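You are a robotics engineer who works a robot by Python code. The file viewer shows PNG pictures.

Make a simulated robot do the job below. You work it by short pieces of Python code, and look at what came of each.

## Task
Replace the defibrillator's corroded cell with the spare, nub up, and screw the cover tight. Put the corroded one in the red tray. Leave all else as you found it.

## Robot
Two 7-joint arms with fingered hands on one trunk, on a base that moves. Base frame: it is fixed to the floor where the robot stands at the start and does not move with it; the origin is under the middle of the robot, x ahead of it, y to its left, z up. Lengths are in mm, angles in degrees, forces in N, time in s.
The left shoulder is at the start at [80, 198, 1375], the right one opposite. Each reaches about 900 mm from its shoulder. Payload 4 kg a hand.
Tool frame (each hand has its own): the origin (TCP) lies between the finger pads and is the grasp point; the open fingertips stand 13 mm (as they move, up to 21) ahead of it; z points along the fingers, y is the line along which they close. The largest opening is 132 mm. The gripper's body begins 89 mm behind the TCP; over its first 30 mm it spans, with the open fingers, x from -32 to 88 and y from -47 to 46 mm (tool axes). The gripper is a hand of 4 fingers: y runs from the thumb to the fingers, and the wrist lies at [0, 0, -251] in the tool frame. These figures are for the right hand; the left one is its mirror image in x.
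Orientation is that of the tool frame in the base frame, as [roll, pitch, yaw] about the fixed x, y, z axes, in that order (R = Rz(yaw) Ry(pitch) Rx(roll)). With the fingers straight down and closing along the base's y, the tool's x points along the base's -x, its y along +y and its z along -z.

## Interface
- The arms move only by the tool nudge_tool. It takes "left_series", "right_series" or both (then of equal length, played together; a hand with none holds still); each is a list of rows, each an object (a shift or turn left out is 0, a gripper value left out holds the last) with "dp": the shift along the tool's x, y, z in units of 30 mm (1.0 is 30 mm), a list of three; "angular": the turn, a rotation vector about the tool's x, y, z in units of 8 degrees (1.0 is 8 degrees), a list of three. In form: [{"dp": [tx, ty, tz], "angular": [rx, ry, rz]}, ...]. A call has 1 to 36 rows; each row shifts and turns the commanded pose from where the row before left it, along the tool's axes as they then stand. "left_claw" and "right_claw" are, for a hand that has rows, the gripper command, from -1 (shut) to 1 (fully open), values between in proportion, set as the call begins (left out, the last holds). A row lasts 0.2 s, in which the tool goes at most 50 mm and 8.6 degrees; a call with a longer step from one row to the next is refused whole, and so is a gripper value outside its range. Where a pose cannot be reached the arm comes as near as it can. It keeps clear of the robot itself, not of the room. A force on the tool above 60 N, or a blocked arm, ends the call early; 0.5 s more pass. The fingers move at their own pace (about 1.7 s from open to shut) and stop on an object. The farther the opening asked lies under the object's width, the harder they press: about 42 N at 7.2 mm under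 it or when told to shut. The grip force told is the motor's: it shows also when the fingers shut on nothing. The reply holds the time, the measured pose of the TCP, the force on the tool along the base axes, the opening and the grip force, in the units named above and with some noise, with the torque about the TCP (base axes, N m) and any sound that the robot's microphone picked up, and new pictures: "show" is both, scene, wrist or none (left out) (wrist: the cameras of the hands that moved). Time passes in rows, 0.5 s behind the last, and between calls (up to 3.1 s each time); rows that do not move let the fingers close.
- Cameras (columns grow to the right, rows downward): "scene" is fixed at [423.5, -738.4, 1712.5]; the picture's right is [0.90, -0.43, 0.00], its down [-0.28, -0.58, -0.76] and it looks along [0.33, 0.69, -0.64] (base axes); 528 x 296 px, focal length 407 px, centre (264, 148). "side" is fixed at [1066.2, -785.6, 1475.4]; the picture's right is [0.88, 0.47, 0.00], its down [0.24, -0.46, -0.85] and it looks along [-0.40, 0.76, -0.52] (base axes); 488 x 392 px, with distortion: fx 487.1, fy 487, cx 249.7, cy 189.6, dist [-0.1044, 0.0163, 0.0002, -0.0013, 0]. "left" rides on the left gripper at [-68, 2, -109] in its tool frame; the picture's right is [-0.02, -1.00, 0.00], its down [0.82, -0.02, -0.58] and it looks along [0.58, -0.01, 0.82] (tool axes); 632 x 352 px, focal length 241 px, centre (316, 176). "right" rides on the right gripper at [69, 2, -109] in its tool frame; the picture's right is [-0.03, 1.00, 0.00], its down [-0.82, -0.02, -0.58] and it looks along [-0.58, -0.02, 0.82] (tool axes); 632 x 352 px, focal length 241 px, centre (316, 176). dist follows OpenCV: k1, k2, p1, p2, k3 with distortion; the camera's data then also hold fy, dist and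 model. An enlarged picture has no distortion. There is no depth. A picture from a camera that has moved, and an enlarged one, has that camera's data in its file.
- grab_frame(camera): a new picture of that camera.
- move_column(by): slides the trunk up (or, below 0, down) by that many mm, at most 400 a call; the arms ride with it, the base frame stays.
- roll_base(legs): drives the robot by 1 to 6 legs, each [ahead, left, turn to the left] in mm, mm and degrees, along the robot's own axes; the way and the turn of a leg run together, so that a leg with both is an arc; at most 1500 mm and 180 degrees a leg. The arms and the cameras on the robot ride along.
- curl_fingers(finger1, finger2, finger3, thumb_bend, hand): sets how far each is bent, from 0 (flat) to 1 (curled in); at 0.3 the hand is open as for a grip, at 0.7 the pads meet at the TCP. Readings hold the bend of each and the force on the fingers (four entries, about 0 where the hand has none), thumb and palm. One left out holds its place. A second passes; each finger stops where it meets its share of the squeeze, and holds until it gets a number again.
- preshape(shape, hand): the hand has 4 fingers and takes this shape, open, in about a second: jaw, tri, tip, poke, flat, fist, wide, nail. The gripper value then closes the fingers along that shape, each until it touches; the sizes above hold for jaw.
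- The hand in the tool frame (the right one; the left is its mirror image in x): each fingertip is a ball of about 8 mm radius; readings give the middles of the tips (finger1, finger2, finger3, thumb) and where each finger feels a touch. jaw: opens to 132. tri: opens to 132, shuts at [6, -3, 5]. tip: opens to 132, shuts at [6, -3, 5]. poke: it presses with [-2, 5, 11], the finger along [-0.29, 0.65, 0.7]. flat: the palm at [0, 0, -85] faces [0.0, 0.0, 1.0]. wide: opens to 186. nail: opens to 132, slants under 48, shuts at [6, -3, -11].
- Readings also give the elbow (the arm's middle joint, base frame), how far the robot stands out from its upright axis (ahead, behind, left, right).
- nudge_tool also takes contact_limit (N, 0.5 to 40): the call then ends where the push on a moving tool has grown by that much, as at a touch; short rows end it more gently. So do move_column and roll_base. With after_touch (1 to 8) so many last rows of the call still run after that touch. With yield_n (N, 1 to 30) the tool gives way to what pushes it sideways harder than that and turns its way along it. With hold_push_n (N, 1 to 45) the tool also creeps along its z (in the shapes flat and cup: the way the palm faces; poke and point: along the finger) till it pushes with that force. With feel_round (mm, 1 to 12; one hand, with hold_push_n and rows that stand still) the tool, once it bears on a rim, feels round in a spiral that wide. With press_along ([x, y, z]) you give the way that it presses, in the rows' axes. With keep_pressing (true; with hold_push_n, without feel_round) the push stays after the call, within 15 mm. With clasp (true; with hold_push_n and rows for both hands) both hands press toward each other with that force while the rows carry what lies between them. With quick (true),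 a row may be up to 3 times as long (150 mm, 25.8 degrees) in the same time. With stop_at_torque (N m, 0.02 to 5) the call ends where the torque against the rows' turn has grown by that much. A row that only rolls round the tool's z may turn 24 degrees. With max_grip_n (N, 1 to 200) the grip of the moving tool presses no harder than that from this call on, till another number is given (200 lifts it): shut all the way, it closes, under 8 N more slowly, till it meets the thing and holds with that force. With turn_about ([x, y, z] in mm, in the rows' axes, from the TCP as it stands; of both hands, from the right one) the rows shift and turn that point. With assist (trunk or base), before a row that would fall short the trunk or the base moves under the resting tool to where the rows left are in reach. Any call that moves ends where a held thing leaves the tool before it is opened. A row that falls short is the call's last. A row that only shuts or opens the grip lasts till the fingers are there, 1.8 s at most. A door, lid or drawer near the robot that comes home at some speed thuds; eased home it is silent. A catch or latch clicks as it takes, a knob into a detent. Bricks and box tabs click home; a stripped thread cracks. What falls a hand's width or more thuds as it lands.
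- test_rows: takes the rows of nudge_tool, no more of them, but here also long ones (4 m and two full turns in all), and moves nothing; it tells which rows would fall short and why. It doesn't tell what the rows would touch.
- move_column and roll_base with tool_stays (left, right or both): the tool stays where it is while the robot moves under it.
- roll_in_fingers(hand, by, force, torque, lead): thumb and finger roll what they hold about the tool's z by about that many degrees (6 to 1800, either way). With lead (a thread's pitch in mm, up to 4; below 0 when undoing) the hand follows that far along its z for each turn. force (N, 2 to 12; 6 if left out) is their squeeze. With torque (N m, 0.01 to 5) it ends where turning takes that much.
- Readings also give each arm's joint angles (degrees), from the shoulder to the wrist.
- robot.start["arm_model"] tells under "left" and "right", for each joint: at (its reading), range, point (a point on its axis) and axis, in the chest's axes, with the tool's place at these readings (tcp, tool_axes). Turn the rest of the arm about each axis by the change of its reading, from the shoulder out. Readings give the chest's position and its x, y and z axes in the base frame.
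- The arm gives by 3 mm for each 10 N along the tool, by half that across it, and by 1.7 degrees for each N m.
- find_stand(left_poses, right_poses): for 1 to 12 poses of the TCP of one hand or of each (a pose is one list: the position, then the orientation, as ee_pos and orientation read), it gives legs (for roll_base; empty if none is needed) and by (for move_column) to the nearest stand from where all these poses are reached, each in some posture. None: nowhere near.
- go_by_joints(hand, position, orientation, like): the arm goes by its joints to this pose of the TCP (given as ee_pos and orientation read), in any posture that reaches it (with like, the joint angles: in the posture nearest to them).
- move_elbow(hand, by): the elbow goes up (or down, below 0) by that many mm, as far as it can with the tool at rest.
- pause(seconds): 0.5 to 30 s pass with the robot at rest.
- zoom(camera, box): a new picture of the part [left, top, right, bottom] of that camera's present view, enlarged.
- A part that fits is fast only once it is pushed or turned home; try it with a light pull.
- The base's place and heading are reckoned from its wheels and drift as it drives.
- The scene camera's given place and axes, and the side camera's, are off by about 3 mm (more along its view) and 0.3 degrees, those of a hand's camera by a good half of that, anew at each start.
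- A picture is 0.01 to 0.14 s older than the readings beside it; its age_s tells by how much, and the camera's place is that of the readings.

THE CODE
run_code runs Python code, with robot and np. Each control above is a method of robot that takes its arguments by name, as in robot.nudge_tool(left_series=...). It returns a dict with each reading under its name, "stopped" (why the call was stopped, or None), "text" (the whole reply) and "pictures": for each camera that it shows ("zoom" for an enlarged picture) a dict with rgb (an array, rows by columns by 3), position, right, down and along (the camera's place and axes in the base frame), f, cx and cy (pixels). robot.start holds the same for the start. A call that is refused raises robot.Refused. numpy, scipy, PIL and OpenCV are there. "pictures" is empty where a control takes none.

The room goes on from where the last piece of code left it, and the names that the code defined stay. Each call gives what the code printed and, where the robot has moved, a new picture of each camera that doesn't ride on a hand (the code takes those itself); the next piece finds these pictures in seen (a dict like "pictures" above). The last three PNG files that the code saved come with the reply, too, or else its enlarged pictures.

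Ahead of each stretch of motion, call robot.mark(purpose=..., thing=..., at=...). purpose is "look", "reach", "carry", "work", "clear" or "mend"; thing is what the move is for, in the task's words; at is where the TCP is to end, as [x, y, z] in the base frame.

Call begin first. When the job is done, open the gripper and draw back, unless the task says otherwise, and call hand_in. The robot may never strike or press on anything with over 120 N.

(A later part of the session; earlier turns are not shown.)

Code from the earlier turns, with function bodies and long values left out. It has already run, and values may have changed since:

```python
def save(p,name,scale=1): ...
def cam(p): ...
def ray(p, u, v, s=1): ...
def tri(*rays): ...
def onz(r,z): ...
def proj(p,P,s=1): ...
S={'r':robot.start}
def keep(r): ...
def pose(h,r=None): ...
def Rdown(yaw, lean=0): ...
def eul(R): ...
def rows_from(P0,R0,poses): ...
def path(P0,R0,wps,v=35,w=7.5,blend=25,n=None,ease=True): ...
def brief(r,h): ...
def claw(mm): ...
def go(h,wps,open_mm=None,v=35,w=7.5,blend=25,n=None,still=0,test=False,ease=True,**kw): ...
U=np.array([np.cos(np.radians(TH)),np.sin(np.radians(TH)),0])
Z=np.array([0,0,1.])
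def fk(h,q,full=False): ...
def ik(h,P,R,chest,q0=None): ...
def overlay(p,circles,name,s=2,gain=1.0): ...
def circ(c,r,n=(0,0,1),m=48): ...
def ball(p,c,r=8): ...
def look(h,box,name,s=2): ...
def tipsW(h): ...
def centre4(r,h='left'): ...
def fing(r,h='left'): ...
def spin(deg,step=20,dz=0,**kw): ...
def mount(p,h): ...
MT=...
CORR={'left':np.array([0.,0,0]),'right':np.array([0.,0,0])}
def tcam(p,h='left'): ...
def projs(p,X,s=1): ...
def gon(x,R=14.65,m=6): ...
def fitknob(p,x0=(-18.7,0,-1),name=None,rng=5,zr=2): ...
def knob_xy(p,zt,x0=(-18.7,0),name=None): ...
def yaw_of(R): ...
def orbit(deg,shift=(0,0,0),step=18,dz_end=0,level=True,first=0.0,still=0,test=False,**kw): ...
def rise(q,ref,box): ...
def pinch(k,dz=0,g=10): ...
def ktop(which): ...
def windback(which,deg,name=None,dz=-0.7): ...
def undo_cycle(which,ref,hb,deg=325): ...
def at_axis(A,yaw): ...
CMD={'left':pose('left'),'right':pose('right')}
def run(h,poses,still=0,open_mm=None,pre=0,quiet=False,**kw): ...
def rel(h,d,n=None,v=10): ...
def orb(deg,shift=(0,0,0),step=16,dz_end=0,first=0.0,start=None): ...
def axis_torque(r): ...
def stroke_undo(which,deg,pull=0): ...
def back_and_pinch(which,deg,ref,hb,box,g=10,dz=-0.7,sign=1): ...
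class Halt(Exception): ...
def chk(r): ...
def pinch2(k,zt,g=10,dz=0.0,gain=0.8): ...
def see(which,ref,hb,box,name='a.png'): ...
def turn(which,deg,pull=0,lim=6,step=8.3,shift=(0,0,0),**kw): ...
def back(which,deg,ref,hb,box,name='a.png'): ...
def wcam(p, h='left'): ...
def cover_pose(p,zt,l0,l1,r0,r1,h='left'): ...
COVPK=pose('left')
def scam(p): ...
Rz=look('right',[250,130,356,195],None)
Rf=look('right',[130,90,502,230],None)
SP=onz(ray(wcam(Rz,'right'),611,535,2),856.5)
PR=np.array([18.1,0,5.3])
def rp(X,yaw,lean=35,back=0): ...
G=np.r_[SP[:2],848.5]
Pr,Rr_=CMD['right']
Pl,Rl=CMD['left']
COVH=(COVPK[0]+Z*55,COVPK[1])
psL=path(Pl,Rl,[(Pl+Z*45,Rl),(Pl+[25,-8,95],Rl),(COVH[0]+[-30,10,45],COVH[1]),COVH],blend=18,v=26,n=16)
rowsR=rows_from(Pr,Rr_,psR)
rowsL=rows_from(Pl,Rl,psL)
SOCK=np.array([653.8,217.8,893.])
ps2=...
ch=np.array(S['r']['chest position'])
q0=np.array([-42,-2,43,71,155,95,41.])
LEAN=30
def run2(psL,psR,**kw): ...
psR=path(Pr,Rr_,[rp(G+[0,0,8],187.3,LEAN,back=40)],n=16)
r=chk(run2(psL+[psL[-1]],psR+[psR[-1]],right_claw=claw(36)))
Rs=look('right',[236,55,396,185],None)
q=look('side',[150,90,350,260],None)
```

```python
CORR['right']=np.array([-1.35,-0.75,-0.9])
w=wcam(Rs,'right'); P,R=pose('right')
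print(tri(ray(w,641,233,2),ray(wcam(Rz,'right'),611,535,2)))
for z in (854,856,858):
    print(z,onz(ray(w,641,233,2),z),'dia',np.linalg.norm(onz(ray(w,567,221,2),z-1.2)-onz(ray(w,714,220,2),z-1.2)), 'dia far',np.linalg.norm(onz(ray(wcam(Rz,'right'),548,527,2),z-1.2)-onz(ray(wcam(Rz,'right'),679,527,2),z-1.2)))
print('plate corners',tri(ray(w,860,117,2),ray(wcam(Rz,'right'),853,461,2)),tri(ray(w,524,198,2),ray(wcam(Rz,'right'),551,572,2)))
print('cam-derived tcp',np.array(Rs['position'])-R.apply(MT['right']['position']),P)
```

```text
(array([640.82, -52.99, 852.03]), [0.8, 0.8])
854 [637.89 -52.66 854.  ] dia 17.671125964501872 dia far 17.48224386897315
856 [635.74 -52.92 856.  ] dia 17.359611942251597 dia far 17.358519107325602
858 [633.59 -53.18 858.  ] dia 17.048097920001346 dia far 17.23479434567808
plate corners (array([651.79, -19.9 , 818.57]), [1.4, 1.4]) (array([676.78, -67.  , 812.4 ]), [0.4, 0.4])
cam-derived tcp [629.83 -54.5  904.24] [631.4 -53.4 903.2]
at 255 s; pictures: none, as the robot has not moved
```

```python
def hcam(p,h,P=None,R=None):
    # camera in base axes, relative to a given TCP pose
    c=tcam(p,h); P=p['pose'][h][0] if P is None else P; R=p['pose'][h][1] if R is None else R
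    q=dict(c); q['position']=P+R.apply(c['position'])
    for k in('right','down','along'): q[k]=R.apply(c[k])
    return q
P0,R0=CMD['right']; dzr=903.7-P0[2]
nub=onz(ray(hcam(Rs,'right',P0,R0),641,233,2),856.5-dzr); print(nub,dzr)
Gc=nub-Z*9.0
robot.mark(purpose='reach',thing="the spare cell",at=rp(Gc,187.3,LEAN)[0].tolist())
r=chk(run('right',path(P0,R0,[rp(Gc+[0,0,2],187.3,LEAN,back=12),rp(Gc,187.3,LEAN)],v=10,blend=5),contact_limit=2.5))
RB=[246,50,386,170]
Rs2=look('right',RB,None); P,R=pose('right')
c=hcam(Rs2,'right'); pin=P+R.apply(PR)
overlay(c,[(ball(c,t),(0,255,0)) for t in tipsW('right')]+[(circ(pin+Z*7.8,8.5),(255,255,0)),(circ(pin-Z*14.5,8.5),(255,255,0))],'a.png',2,1.5)
q=look('scene',[180,200,268,250],None); overlay(q,[],'b.png',2,1.4)
```

```text
[635.88 -52.92 857.58] -1.0809507914350434
t 257.3 right pos [648.9 -50.4 862.5] ori [-180.0, 29.9, -172.9] meas-cmd [0.1  0.86 0.28] [-0.01  0.1  -0.2 ] F [0.2, -0.1, -0.3] None M [0.04, 0.0, -0.01] open 37.1 grip 0.1 chest z 1371.8
at 257 s; pictures: scene, side, a.png, b.png
```

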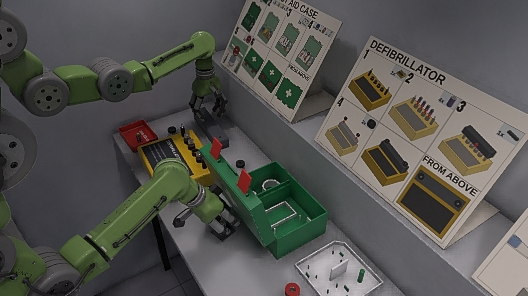

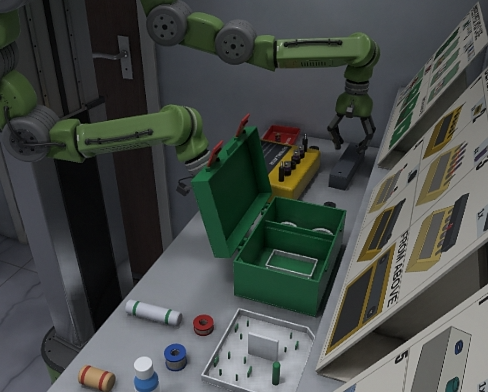

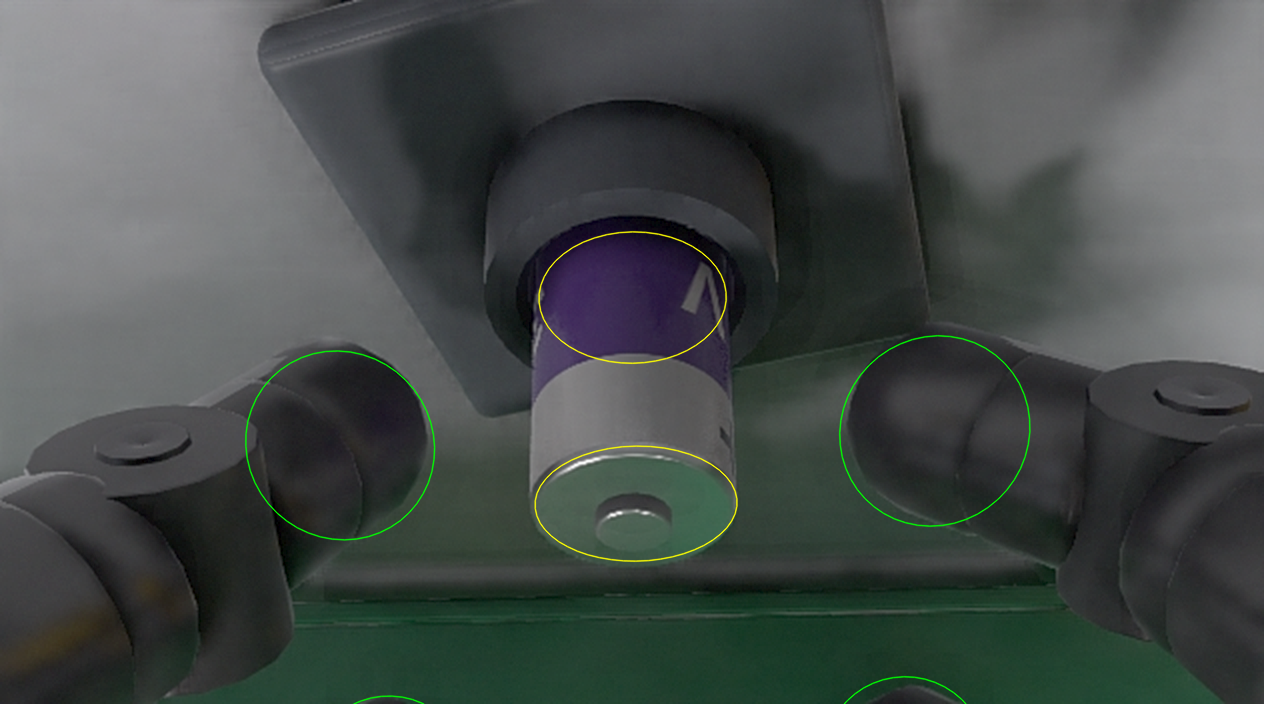

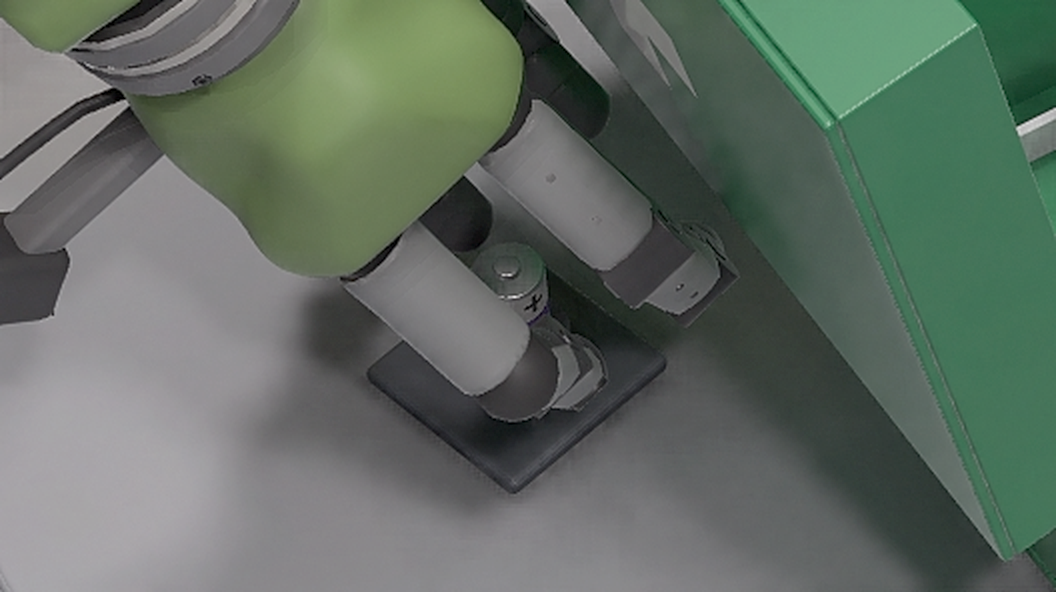

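```python
P,R=pose('right')
for nm,(a,b) in dict(cmd=(hcam(Rs,'right',P0,R0),hcam(Rs2,'right',*CMD['right'])),meas=(hcam(Rs,'right'),hcam(Rs2,'right')),cam=(wcam(Rs,'right'),wcam(Rs2,'right'))).items():
    X,e=tri(ray(a,641,233,2),ray(b,633,530,2)); Pt=np.array(b['position'])-R.apply(MT['right']['position']+CORR['right'])
    print(nm,X,e,'rel. to pinch',X-(Pt+R.apply(PR)))
def scn(p,X,uv):
    q=dict(p); o,d=ray(p,*uv,2); q['position']=np.array(p['position'])+(X-onz((o,d),X[2])); return q
X0=P+R.apply(PR)+Z*9
qq=scn(q,X0,(507,266))
overlay(qq,[(ball(qq,t),(0,255,0)) for t in tipsW('right')]+[([P+R.apply([x,y,z]) for x,y,z in ((18,-26,5),(18,-41,-8),(18,-60,-40),(18,-38,-85))],(255,255,0))],'b.png',2,1.4)
```

```text
cmd [631.74 -53.54 861.42] [0.1, 0.1] rel. to pinch [-4.05 -0.26 13.01]
meas [626.75 -53.19 865.07] [0.1, 0.1] rel. to pinch [-9.2  -1.18 16.19]
cam [618.21 -55.58 872.34] [0.5, 0.5] rel. to pinch [-19.17  -1.77  22.61]
at 257 s; pictures: b.png
```

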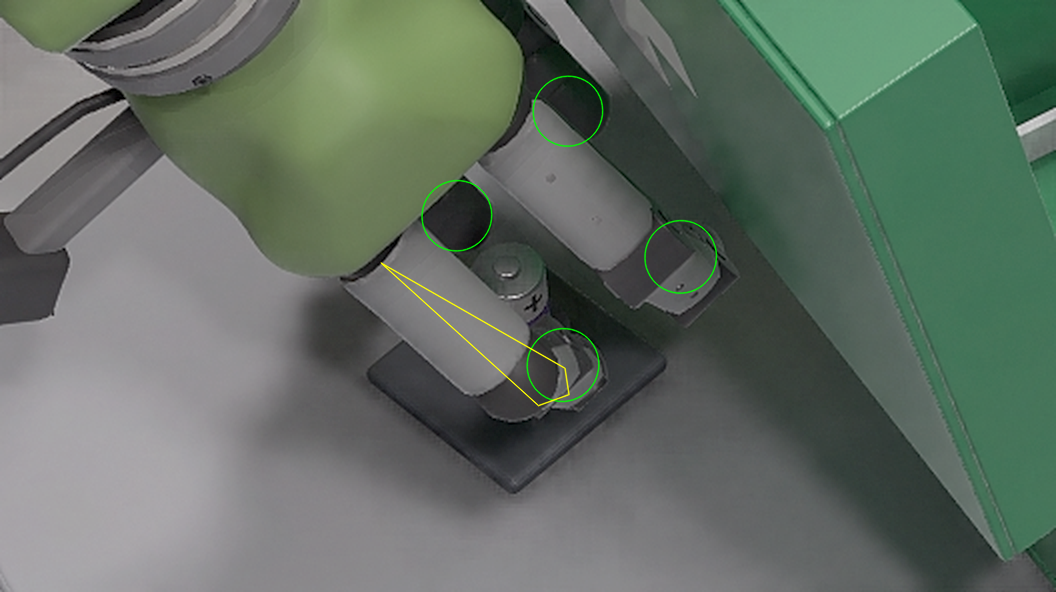

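```python
P0,R0=CMD['right']
robot.mark(purpose='work',thing="pinch the spare cell",at=(P0-U).tolist())
r=run('right',[(P0-U*1.0+Z*0.4,R0)],still=8,right_claw=-1,max_grip_n=6); fing(r,'right')
Rs3=look('right',RB,None); P,R=pose('right')
c=hcam(Rs3,'right'); pin=P+R.apply(PR)
overlay(c,[(circ(pin+Z*7.8,8.5),(255,255,0))],'a.png',2,1.5)
q=look('scene',[180,200,268,250],None); overlay(q,[],'b.png',2,1.4)
```

```text
t 259.6 right pos [648.2 -50.5 861.1] ori [-180.0, 29.9, -172.9] meas-cmd [ 0.39  0.89 -1.52] [-0.01  0.1  -0.2 ] F [0.4, -0.5, 1.8] [0.01, -0.09, -0.11] M [-0.01, 0.02, -0.01] open 6.3 grip 5.9 chest z 1371.8
   tips [[18.4, 14.9, 6.1], [-17.3, 7.2, 5.9], [-17.9, -7.2, 6.4], [17.9, -14.8, 5.3]] ff [2.2, 0.1, 0.0, 0.1, 2.3, 0.0] touch [[18.5, 8.6, 5.6], None, None, [18.7, -7.7, 5.4]] meanF [0.01, -0.09, -0.11] j7 86.1
at 260 s; pictures: scene, side, a.png, b.png
```

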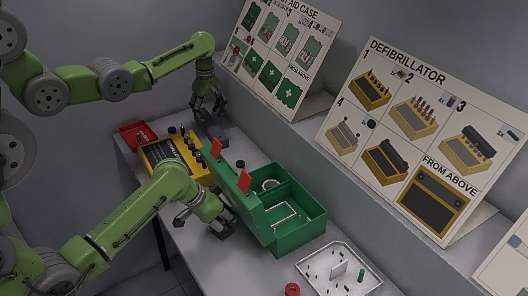

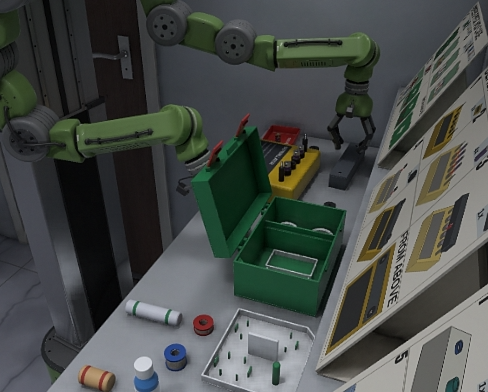

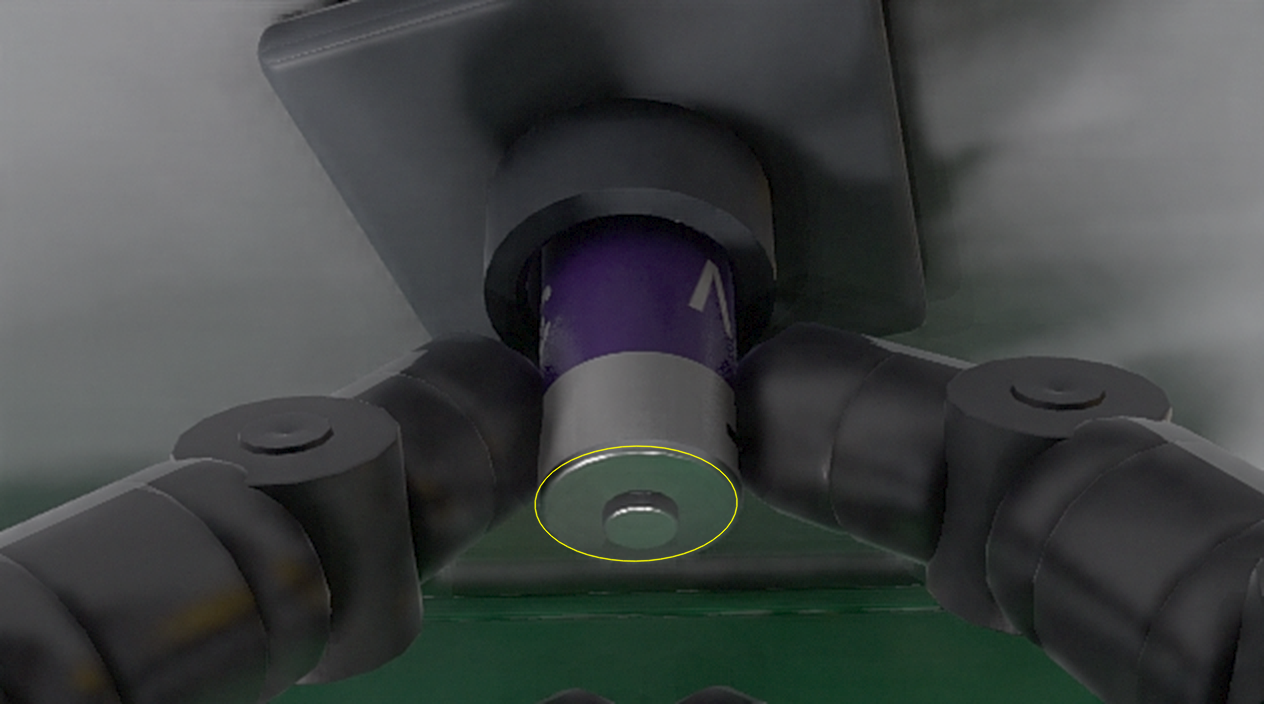

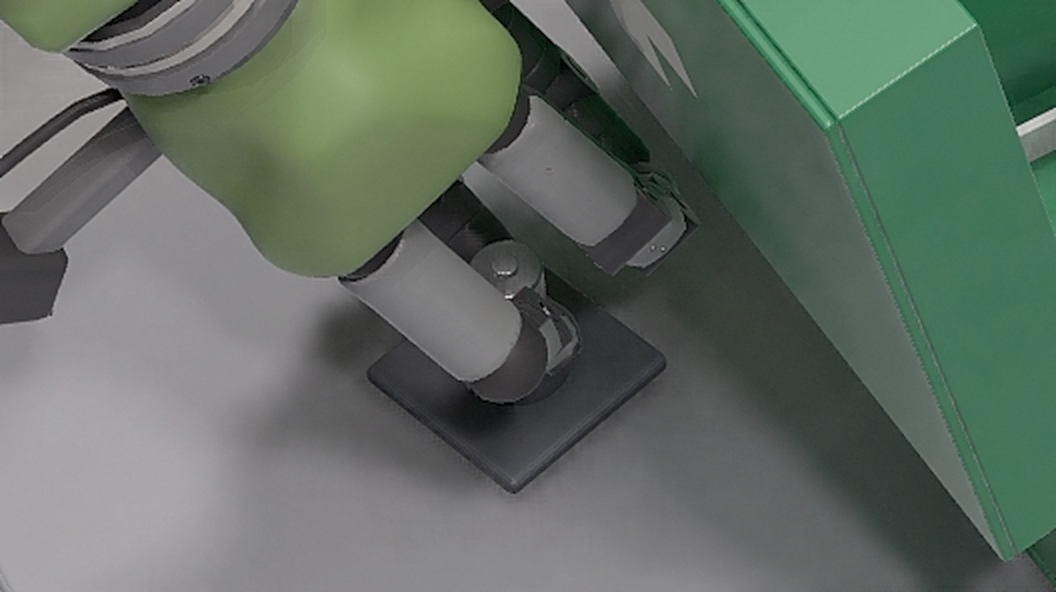

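```python
robot.mark(purpose='carry',thing="the spare cell, to the empty socket",at=rp(SOCK+[0,0,13],232,LEAN)[0].tolist())
P0,R0=CMD['right']
r=chk(run('right',path(P0,R0,[(P0+Z*16,R0)],v=5),contact_limit=2.5)); fing(r,'right')
Rs4=look('right',RB,None); overlay(Rs4,[],'a.png',2,1.5)
P0,R0=CMD['right']
ps=path(P0,R0,[rp([600,-48,895],188,LEAN),rp([580,60,945],203,LEAN),rp([603,165,968],228,LEAN),rp([650,213,962],232,LEAN),rp([*SOCK[:2],930],232,LEAN)],v=20,w=6,blend=16)
print(len(ps),robot.test_rows(right_series=rows_from(P0,R0,ps))['text'])
print(np.array([P_+R_.apply(PR) for P_,R_ in ps]).round())
```

```text
t 261.2 right pos [645.8 -50.3 879.1] ori [-180.0, 29.9, -172.9] meas-cmd [-2.01  1.09  0.48] [-0.01  0.1  -0.2 ] F [-0.7, -0.3, 0.5] None M [-0.01, 0.0, -0.05] open 7.5 grip 6.3 chest z 1371.8
   tips [[18.3, 13.8, 4.9], [-17.5, 5.5, 5.2], [-17.9, -6.0, 5.5], [17.4, -13.9, 4.7]] ff [5.2, 0.0, 0.1, 0.0, 5.2, 0.0] touch [[19.0, 8.5, 4.9], None, None, [18.9, -8.2, 4.1]] meanF None j7 84.5
22 every row is in reach
right fingertips at the last pose, as now bent (base frame): [[643.0, 226.0, 930.0], [669.0, 246.0, 948.0], [678.0, 238.0, 948.0], [665.0, 209.0, 930.0]]
[[630. -52. 870.]
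 [619. -51. 879.]
 [606. -47. 891.]
 [598. -37. 900.]
 [595. -20. 908.]
 [592.  -4. 915.]
 [589.  13. 923.]
 [586.  29. 931.]
 [583.  46. 939.]
 [582.  63. 945.]
 [584.  80. 949.]
 [588.  98. 953.]
 [592. 115. 957.]
 [596. 133. 961.]
 [600. 151. 965.]
 [607. 167. 967.]
 [618. 181. 966.]
 [632. 194. 964.]
 [644. 207. 961.]
 [651. 215. 950.]
 [653. 217. 936.]
 [654. 218. 930.]]
at 261 s; pictures: scene, side, a.png
```

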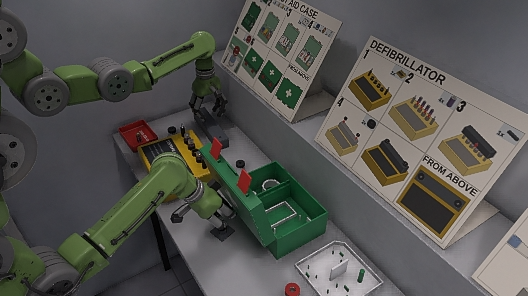

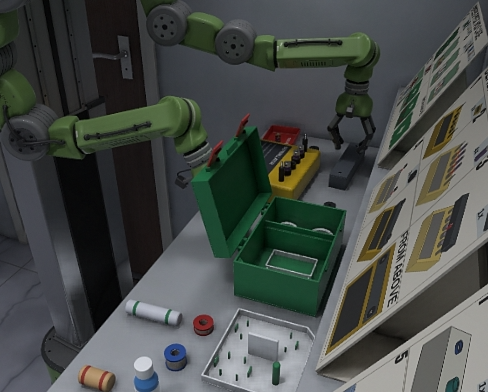

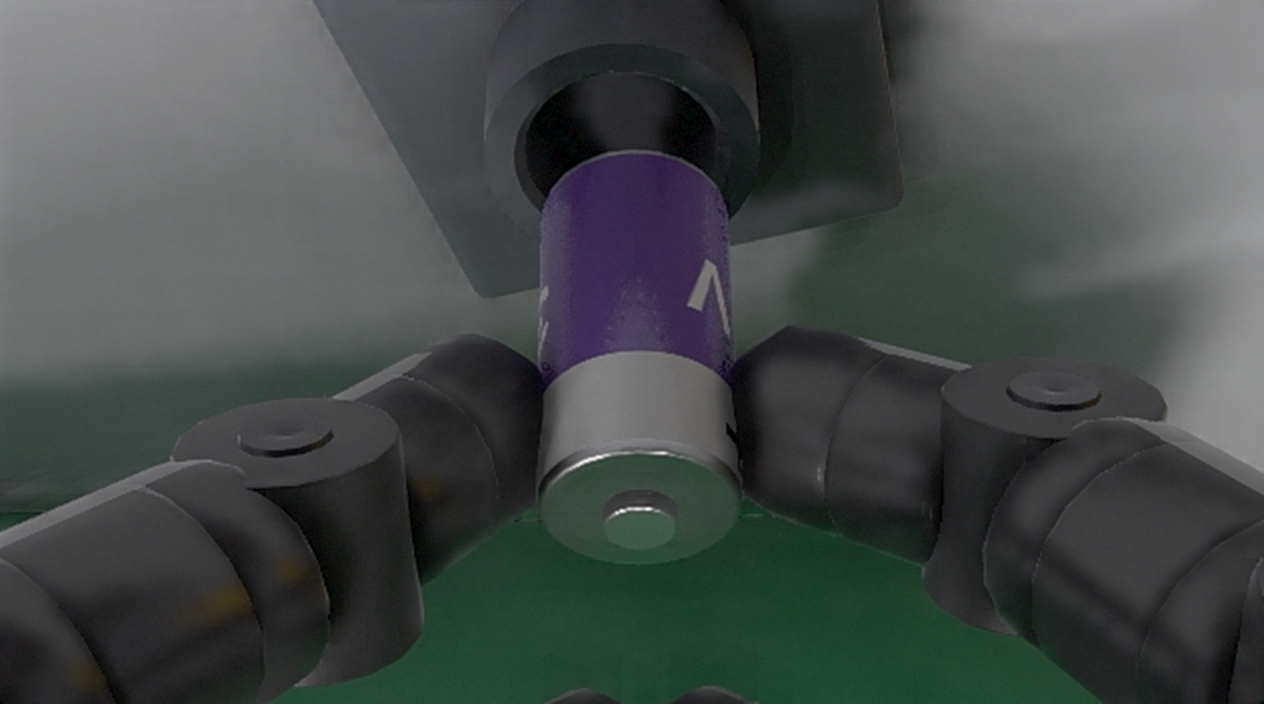

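```python
r=chk(run('right',ps,still=1)); fing(r,'right')
RB2=[236,20,396,170]
Rh=look('right',RB2,None); P,R=pose('right'); c=hcam(Rh,'right'); pin=P+R.apply(PR); print(pin)
overlay(c,[(circ(pin+Z*7.8,8.5),(255,255,0)),(circ(pin-Z*25.5,8.5),(255,255,0)),(circ(np.r_[pin[:2],893],11.9),(0,255,0))],'a.png',2,1.5)
q=look('side',[255,125,336,190],None); overlay(q,[],'b.png',2,1.4); Qh=q
q=look('scene',[160,120,248,170],None); overlay(q,[],'c.png',2,1.4)
```

```text
t 266.0 right pos [663.3 227.1 940.9] ori [179.9, 29.9, -128.1] meas-cmd [ 1.48 -0.96 -2.74] [-0.03  0.13 -0.05] F [-0.3, 0.2, 0.0] None M [-0.01, -0.01, 0.03] open 7.6 grip 6.2 chest z 1371.9
   tips [[18.3, 13.8, 4.9], [-17.5, 5.5, 5.2], [-17.9, -6.0, 5.5], [17.4, -13.9, 4.7]] ff [5.2, 0.0, 0.0, 0.1, 5.2, 0.0] touch [[19.0, 7.9, 5.0], None, None, [19.7, -7.7, 4.0]] meanF None j7 56.2
[655.24 216.84 927.28]
at 266 s; pictures: scene, side, a.png, b.png, c.png
```

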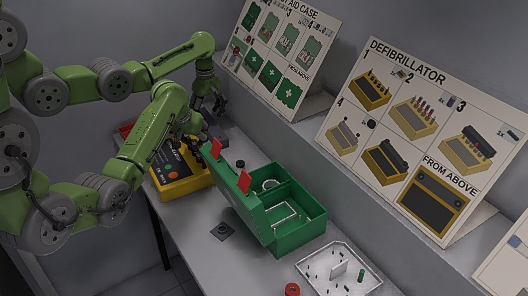

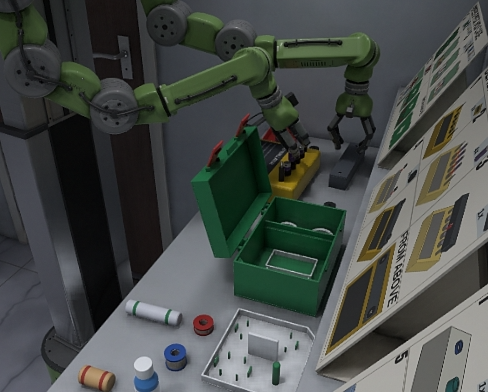

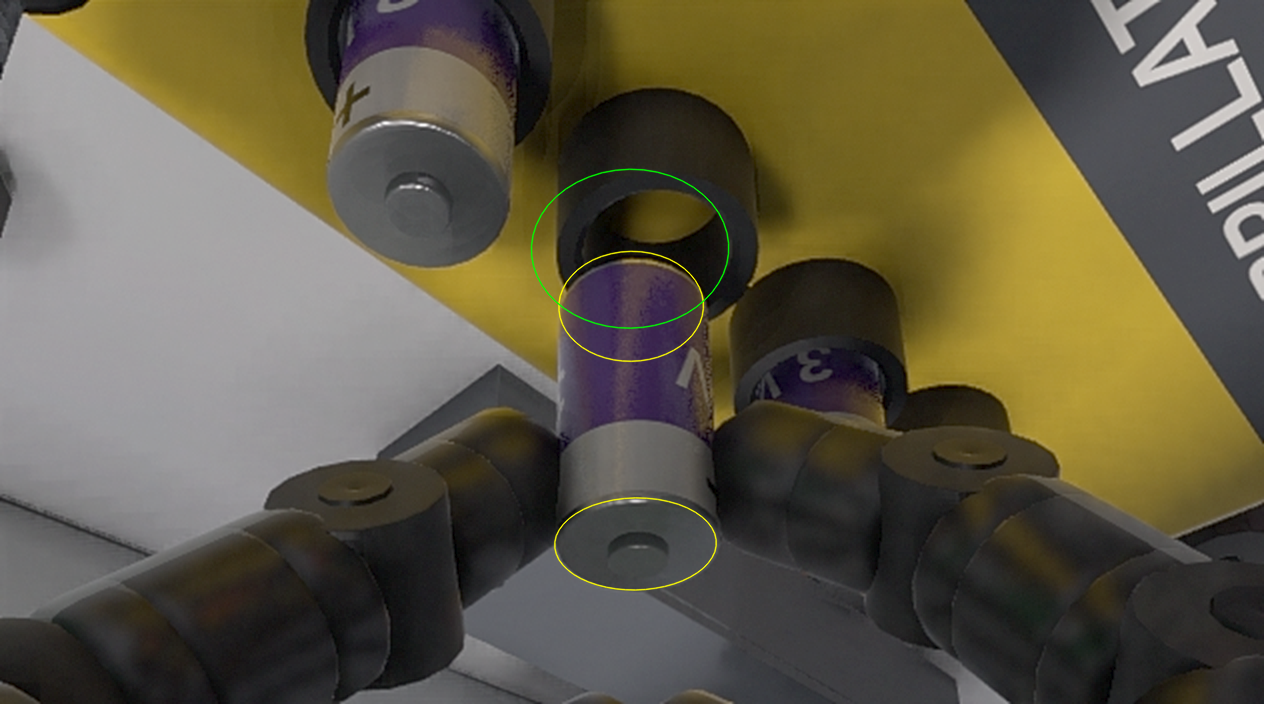

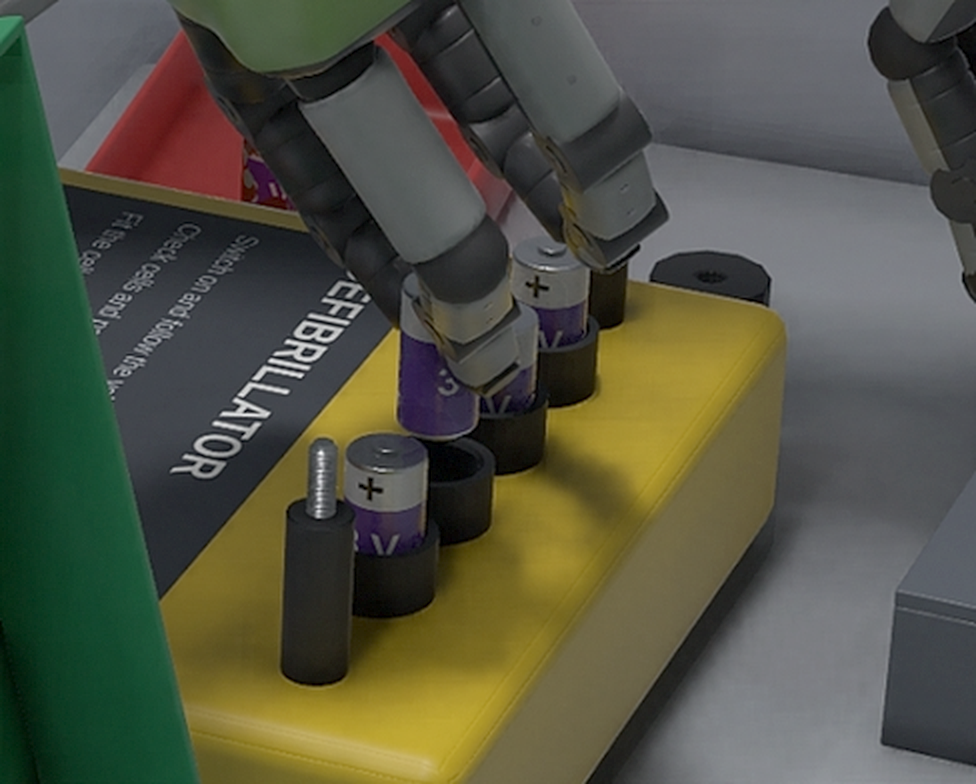

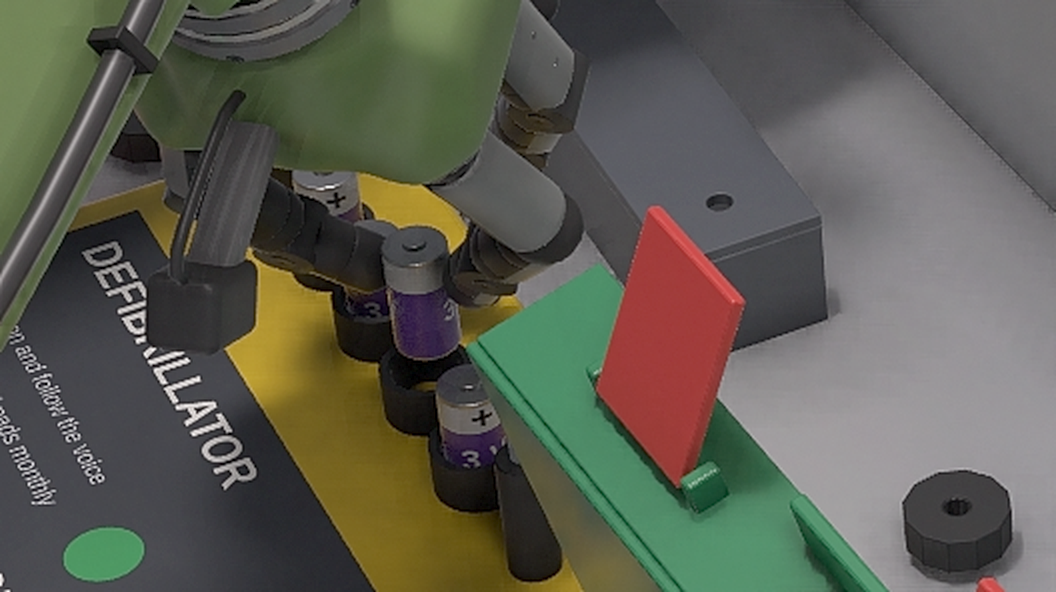

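```python
P0,R0=CMD['right']
r=chk(run('right',path(P0,R0,[(P0+[-0.9,2.9,-7],R0)],n=3),contact_limit=1.5))
Rh=look('right',RB2,None); P,R=pose('right'); c=hcam(Rh,'right'); pin=P+R.apply(PR); print(pin)
overlay(c,[(circ(np.r_[pin[:2],893]+R.apply([0,0.3,0]),11.9),(0,255,0))],'a.png',2,2.0)
q=look('side',[255,125,336,190],None); overlay(q,[],'b.png',2,1.8); Qh=q
q=look('scene',[160,120,248,170],None); overlay(q,[],'c.png',2,1.8)
```

```text
t 267.3 right pos [663.6 231.4 935.8] ori [180.0, 29.9, -128.1] meas-cmd [ 2.68  0.44 -0.84] [-0.08  0.06 -0.1 ] F [-0.2, 0.3, -0.2] None M [0.01, -0.02, 0.02] open 7.6 grip 6.4 chest z 1371.9
[655.55 221.13 922.18]
at 267 s; pictures: scene, side, a.png, b.png, c.png
```

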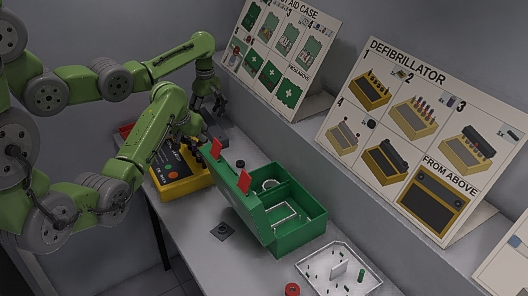

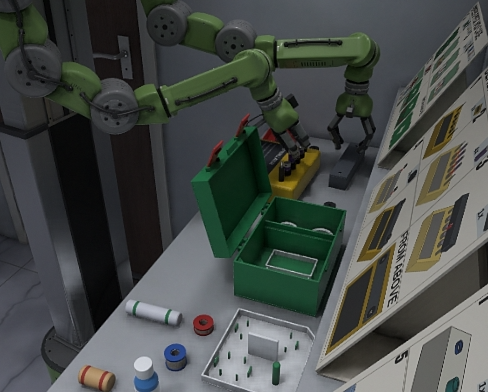

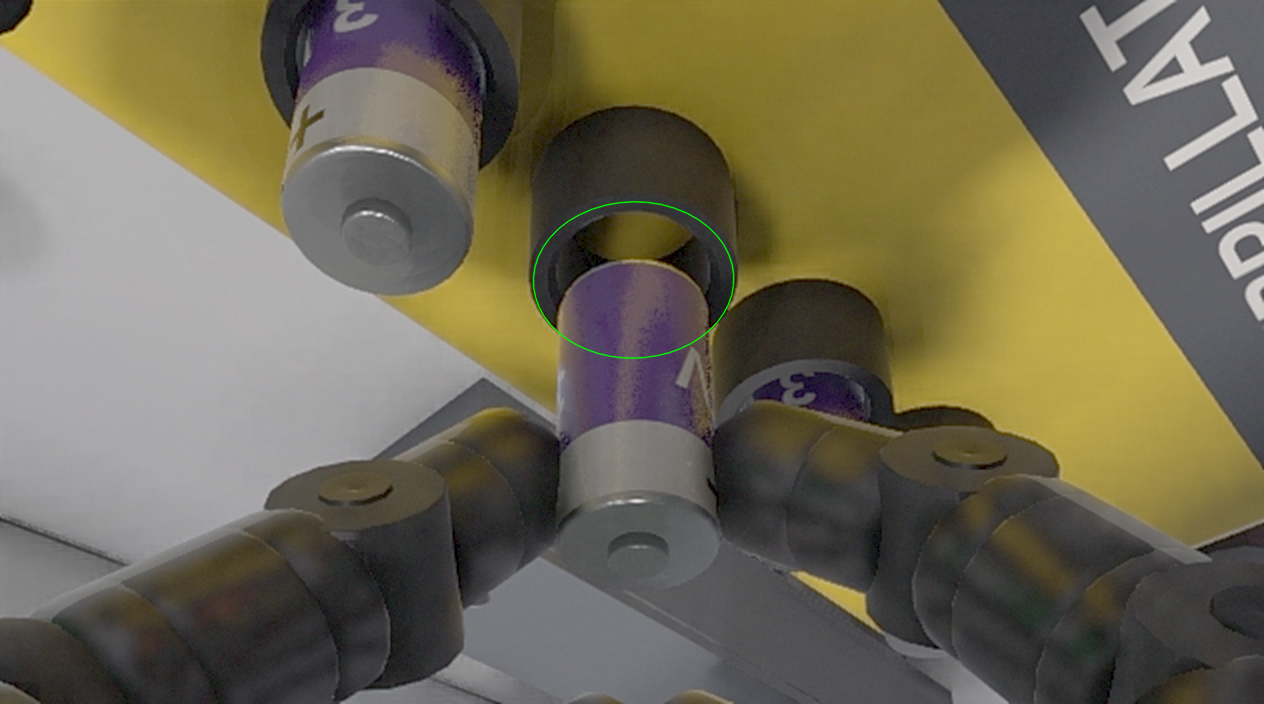

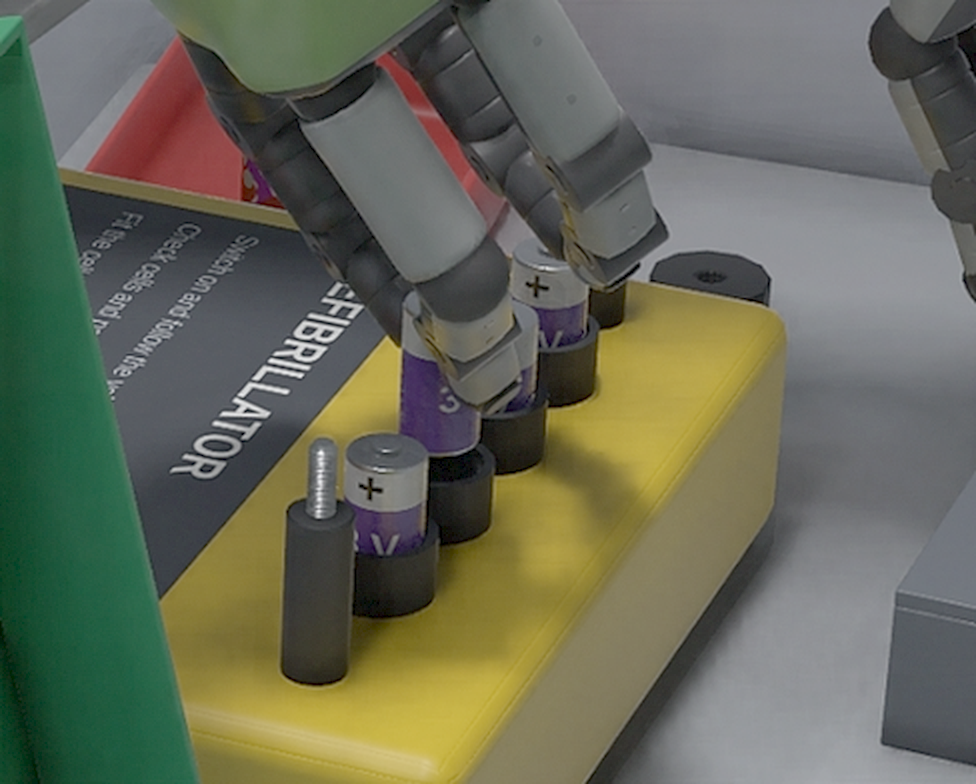

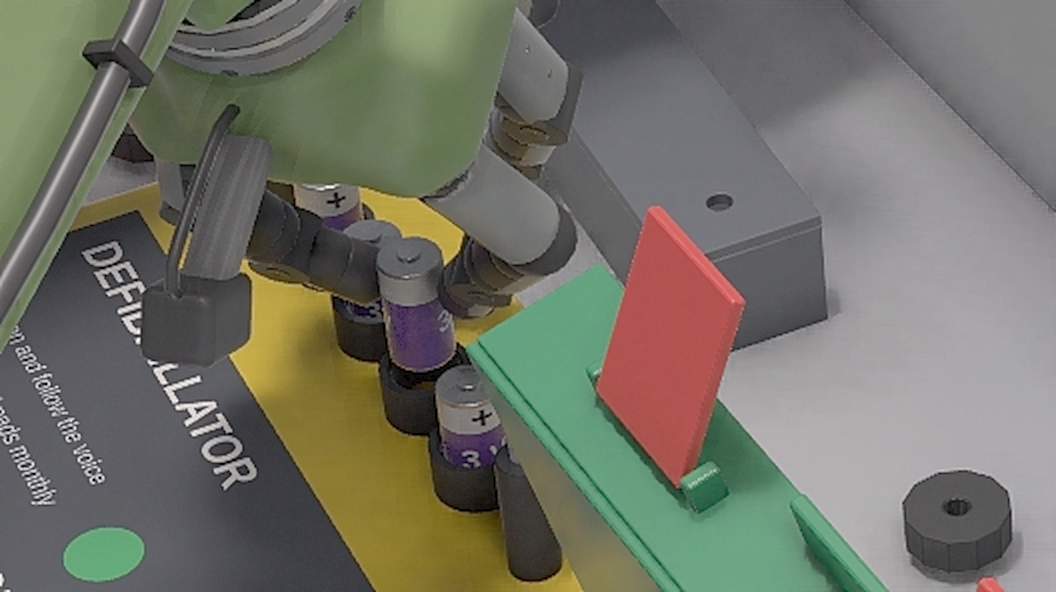

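```python
P0,R0=CMD['right']
r=run('right',[(P0+[-0.35,-0.8,-1.5],R0)]+[(P0+[-0.35,-0.8,-1.5-2.2*i],R0) for i in range(1,10)],contact_limit=1.6); fing(r,'right')
Rh=look('right',RB2,None); P,R=pose('right'); pin=P+R.apply(PR); print(pin)
overlay(Rh,[],'a.png',2,2.0)
q=look('side',[255,125,336,190],None); overlay(q,[],'b.png',2,1.8); Qh=q
q=look('scene',[160,120,248,170],None); overlay(q,[],'c.png',2,1.8)
```

```text
t 270.0 right pos [661.3 228.8 916.5] ori [180.0, 29.9, -128.1] meas-cmd [0. 0. 0.] [0. 0. 0.] F [1.3, 0.6, 1.5] None M [0.02, 0.0, -0.01] open 7.6 grip 6.3 chest z 1371.9
   > stopped in row 10 (right hand): the force on the tool changed by as much as was asked; the commanded pose now lies on the row's line, as far along as the tool got
   tips [[18.3, 13.8, 4.9], [-17.5, 5.5, 5.2], [-17.9, -6.0, 5.5], [17.4, -13.9, 4.7]] ff [5.4, 0.0, 0.0, 0.0, 5.7, 0.0] touch [[19.6, 7.8, 5.6], None, None, [19.0, -8.8, 4.0]] meanF None j7 58.2
[653.25 218.53 902.88]
at 270 s; pictures: scene, side, a.png, b.png, c.png
```

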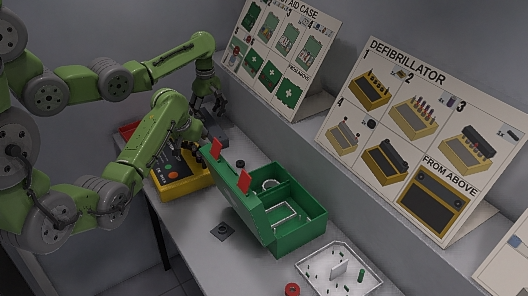

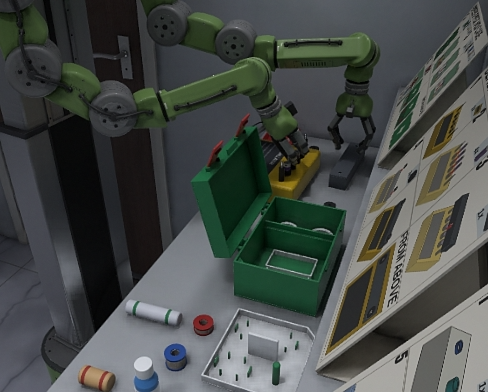

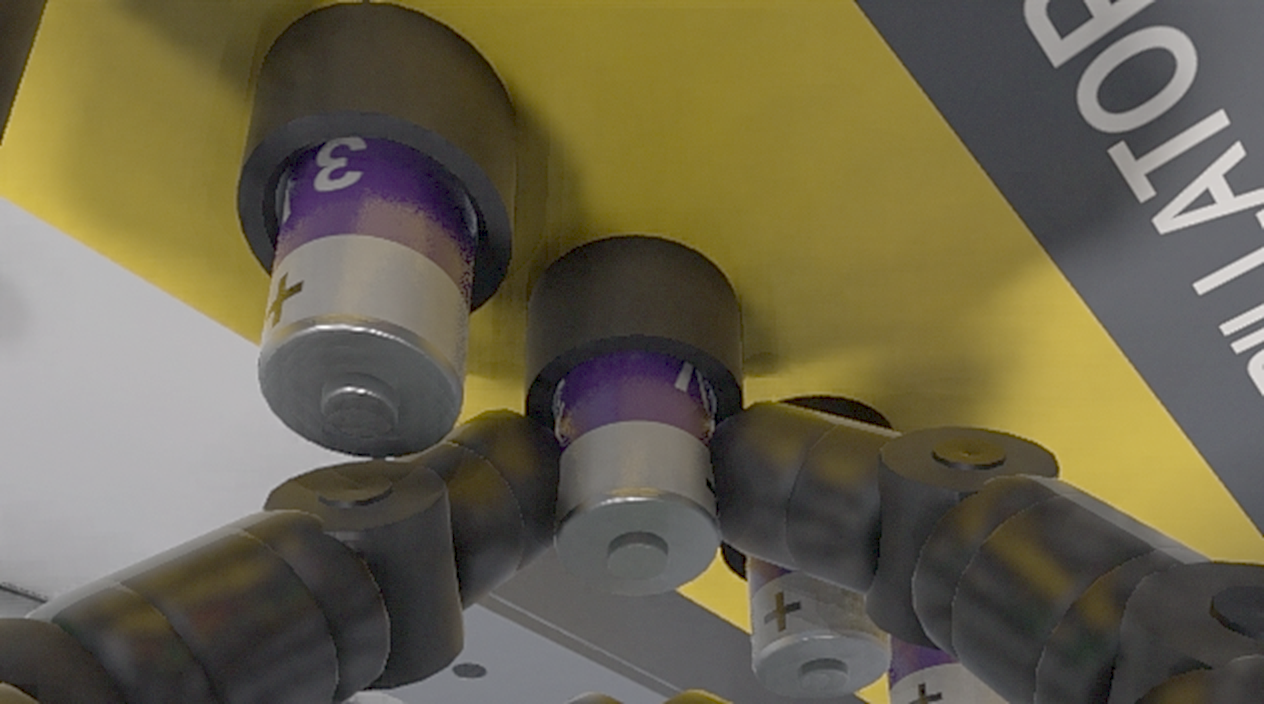

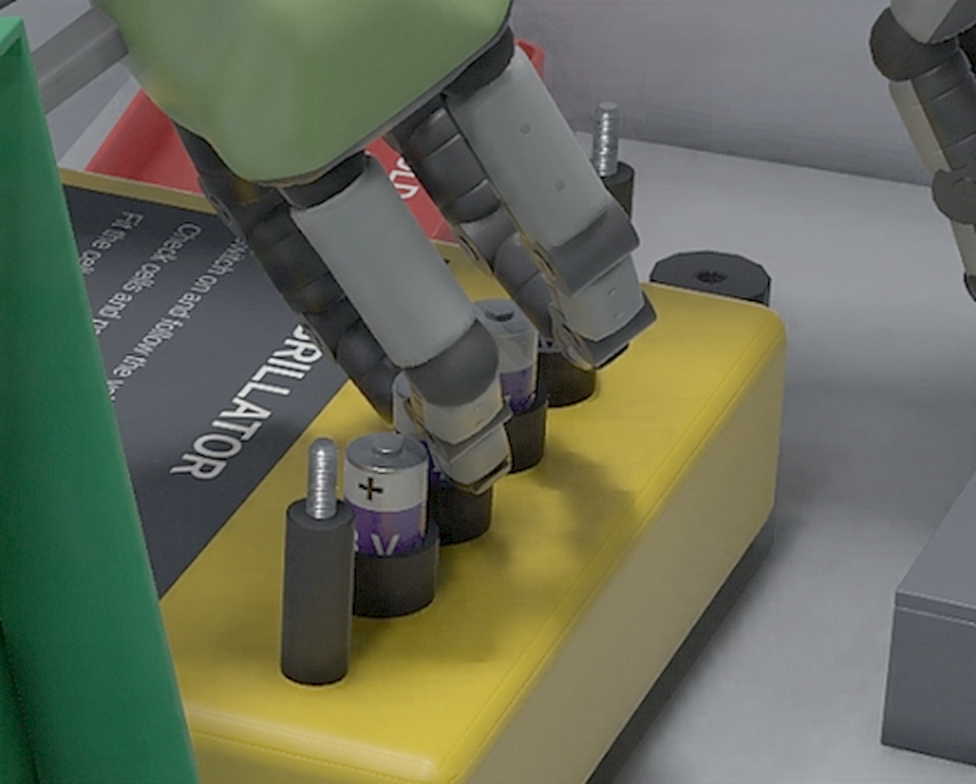

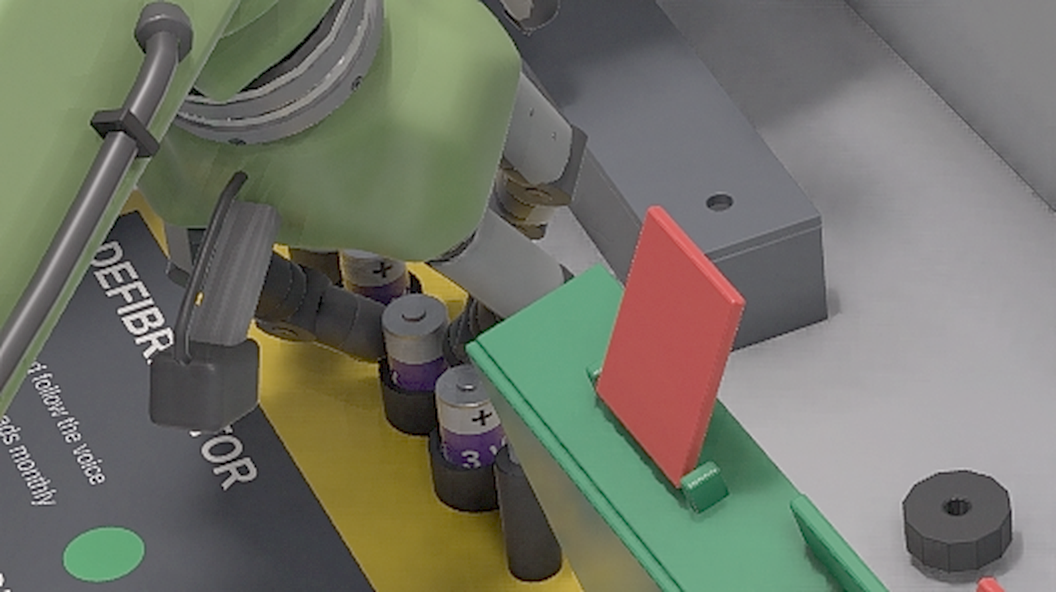

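```python
robot.mark(purpose='clear',thing="the spare cell in its socket",at=[480.,-30.,1000.])
r=run('right',[],still=1,open_mm=28); fing(r,'right')
P0,R0=CMD['right']; pin=P0+R0.apply(PR)
psR=path(P0,R0,[(P0+Z*38,R0),rp([605,165,975],228,LEAN),rp([540,70,990],212,25),rp([465,-30,990],195,20)],v=28,w=6,blend=16)
n=len(psR); Pl,Rl=CMD['left']
psL=[(Pl,Rl)]*(n-8)+path(Pl,Rl,[(COVPK[0]+[0,0,0.5],COVPK[1])],n=8)
print(n,robot.test_rows(left_series=rows_from(Pl,Rl,psL),right_series=rows_from(P0,R0,psR))['text'])
robot.mark(purpose='reach',thing="the cover (left hand), while the right hand draws back",at=COVPK[0].tolist())
r=chk(run2(psL,psR,left_claw=claw(62)))
q=look('side',[255,125,336,190],None); overlay(q,[],'b.png',2,1.5); Q3=q
q=look('scene',[160,120,248,170],None); overlay(q,[],'c.png',2,1.5); Q4=q
Lc4=robot.grab_frame(camera='left')['pictures']['left']; overlay(Lc4,[],'a.png',2,1.5)
```

```text
t 271.6 right pos [662.6 229.1 917.4] ori [179.9, 30.0, -128.1] meas-cmd [1.3 0.3 0.9] [0.13 0.01 0.05] F [1.4, -0.5, 2.0] [0.91, 0.0, 0.92] M [0.09, -0.01, -0.04] open 28.0 grip 0.0 chest z 1371.9
   tips [[18.5, 21.8, 5.0], [-18.2, 22.3, 3.6], [-18.2, -21.1, 4.7], [18.3, -22.0, 5.3]] ff [0.0, 2.8, 0.1, 0.0, 0.1, 0.1] touch [None, [-13.9, 21.4, 13.0], None, None] meanF [0.91, 0.0, 0.92] j7 58.3
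15 every row is in reach
left fingertips at the last pose, as now bent (base frame): [[786.0, 360.0, 845.0], [782.0, 396.0, 845.0], [726.0, 390.0, 844.0], [730.0, 354.0, 845.0]]
right fingertips at the last pose, as now bent (base frame): [[459.0, -8.0, 990.0], [491.0, 1.0, 1004.0], [502.0, -41.0, 1003.0], [470.0, -50.0, 990.0]]
t 275.1 stop: None | left pos [755.0, 375.0, 849.6] ori [-179.8, -0.4, 96.4] F [0.1, -0.8, 0.0] M [0.0, 0.0, 0.01] open 61.5 grip 0.1
   > left joints allow a turn about the tool's z of: [190.0, -150.0]
   > right joints allow a turn about the tool's z of: [130.0, -250.0]
   meas-cmd [-2.1 -0.9  0.2]
t 275.1 stop: None | right pos [476.9, -25.9, 1001.1] ori [179.7, 20.3, -165.2] F [0.2, 0.5, -0.6] M [0.0, 0.03, -0.01] open 28.0 grip 0.0
   > left joints allow a turn about the tool's z of: [190.0, -150.0]
   > right joints allow a turn about the tool's z of: [130.0, -250.0]
   meas-cmd [-2.78  0.17 -0.07]
at 275 s; pictures: scene, side, b.png, c.png, a.png
```

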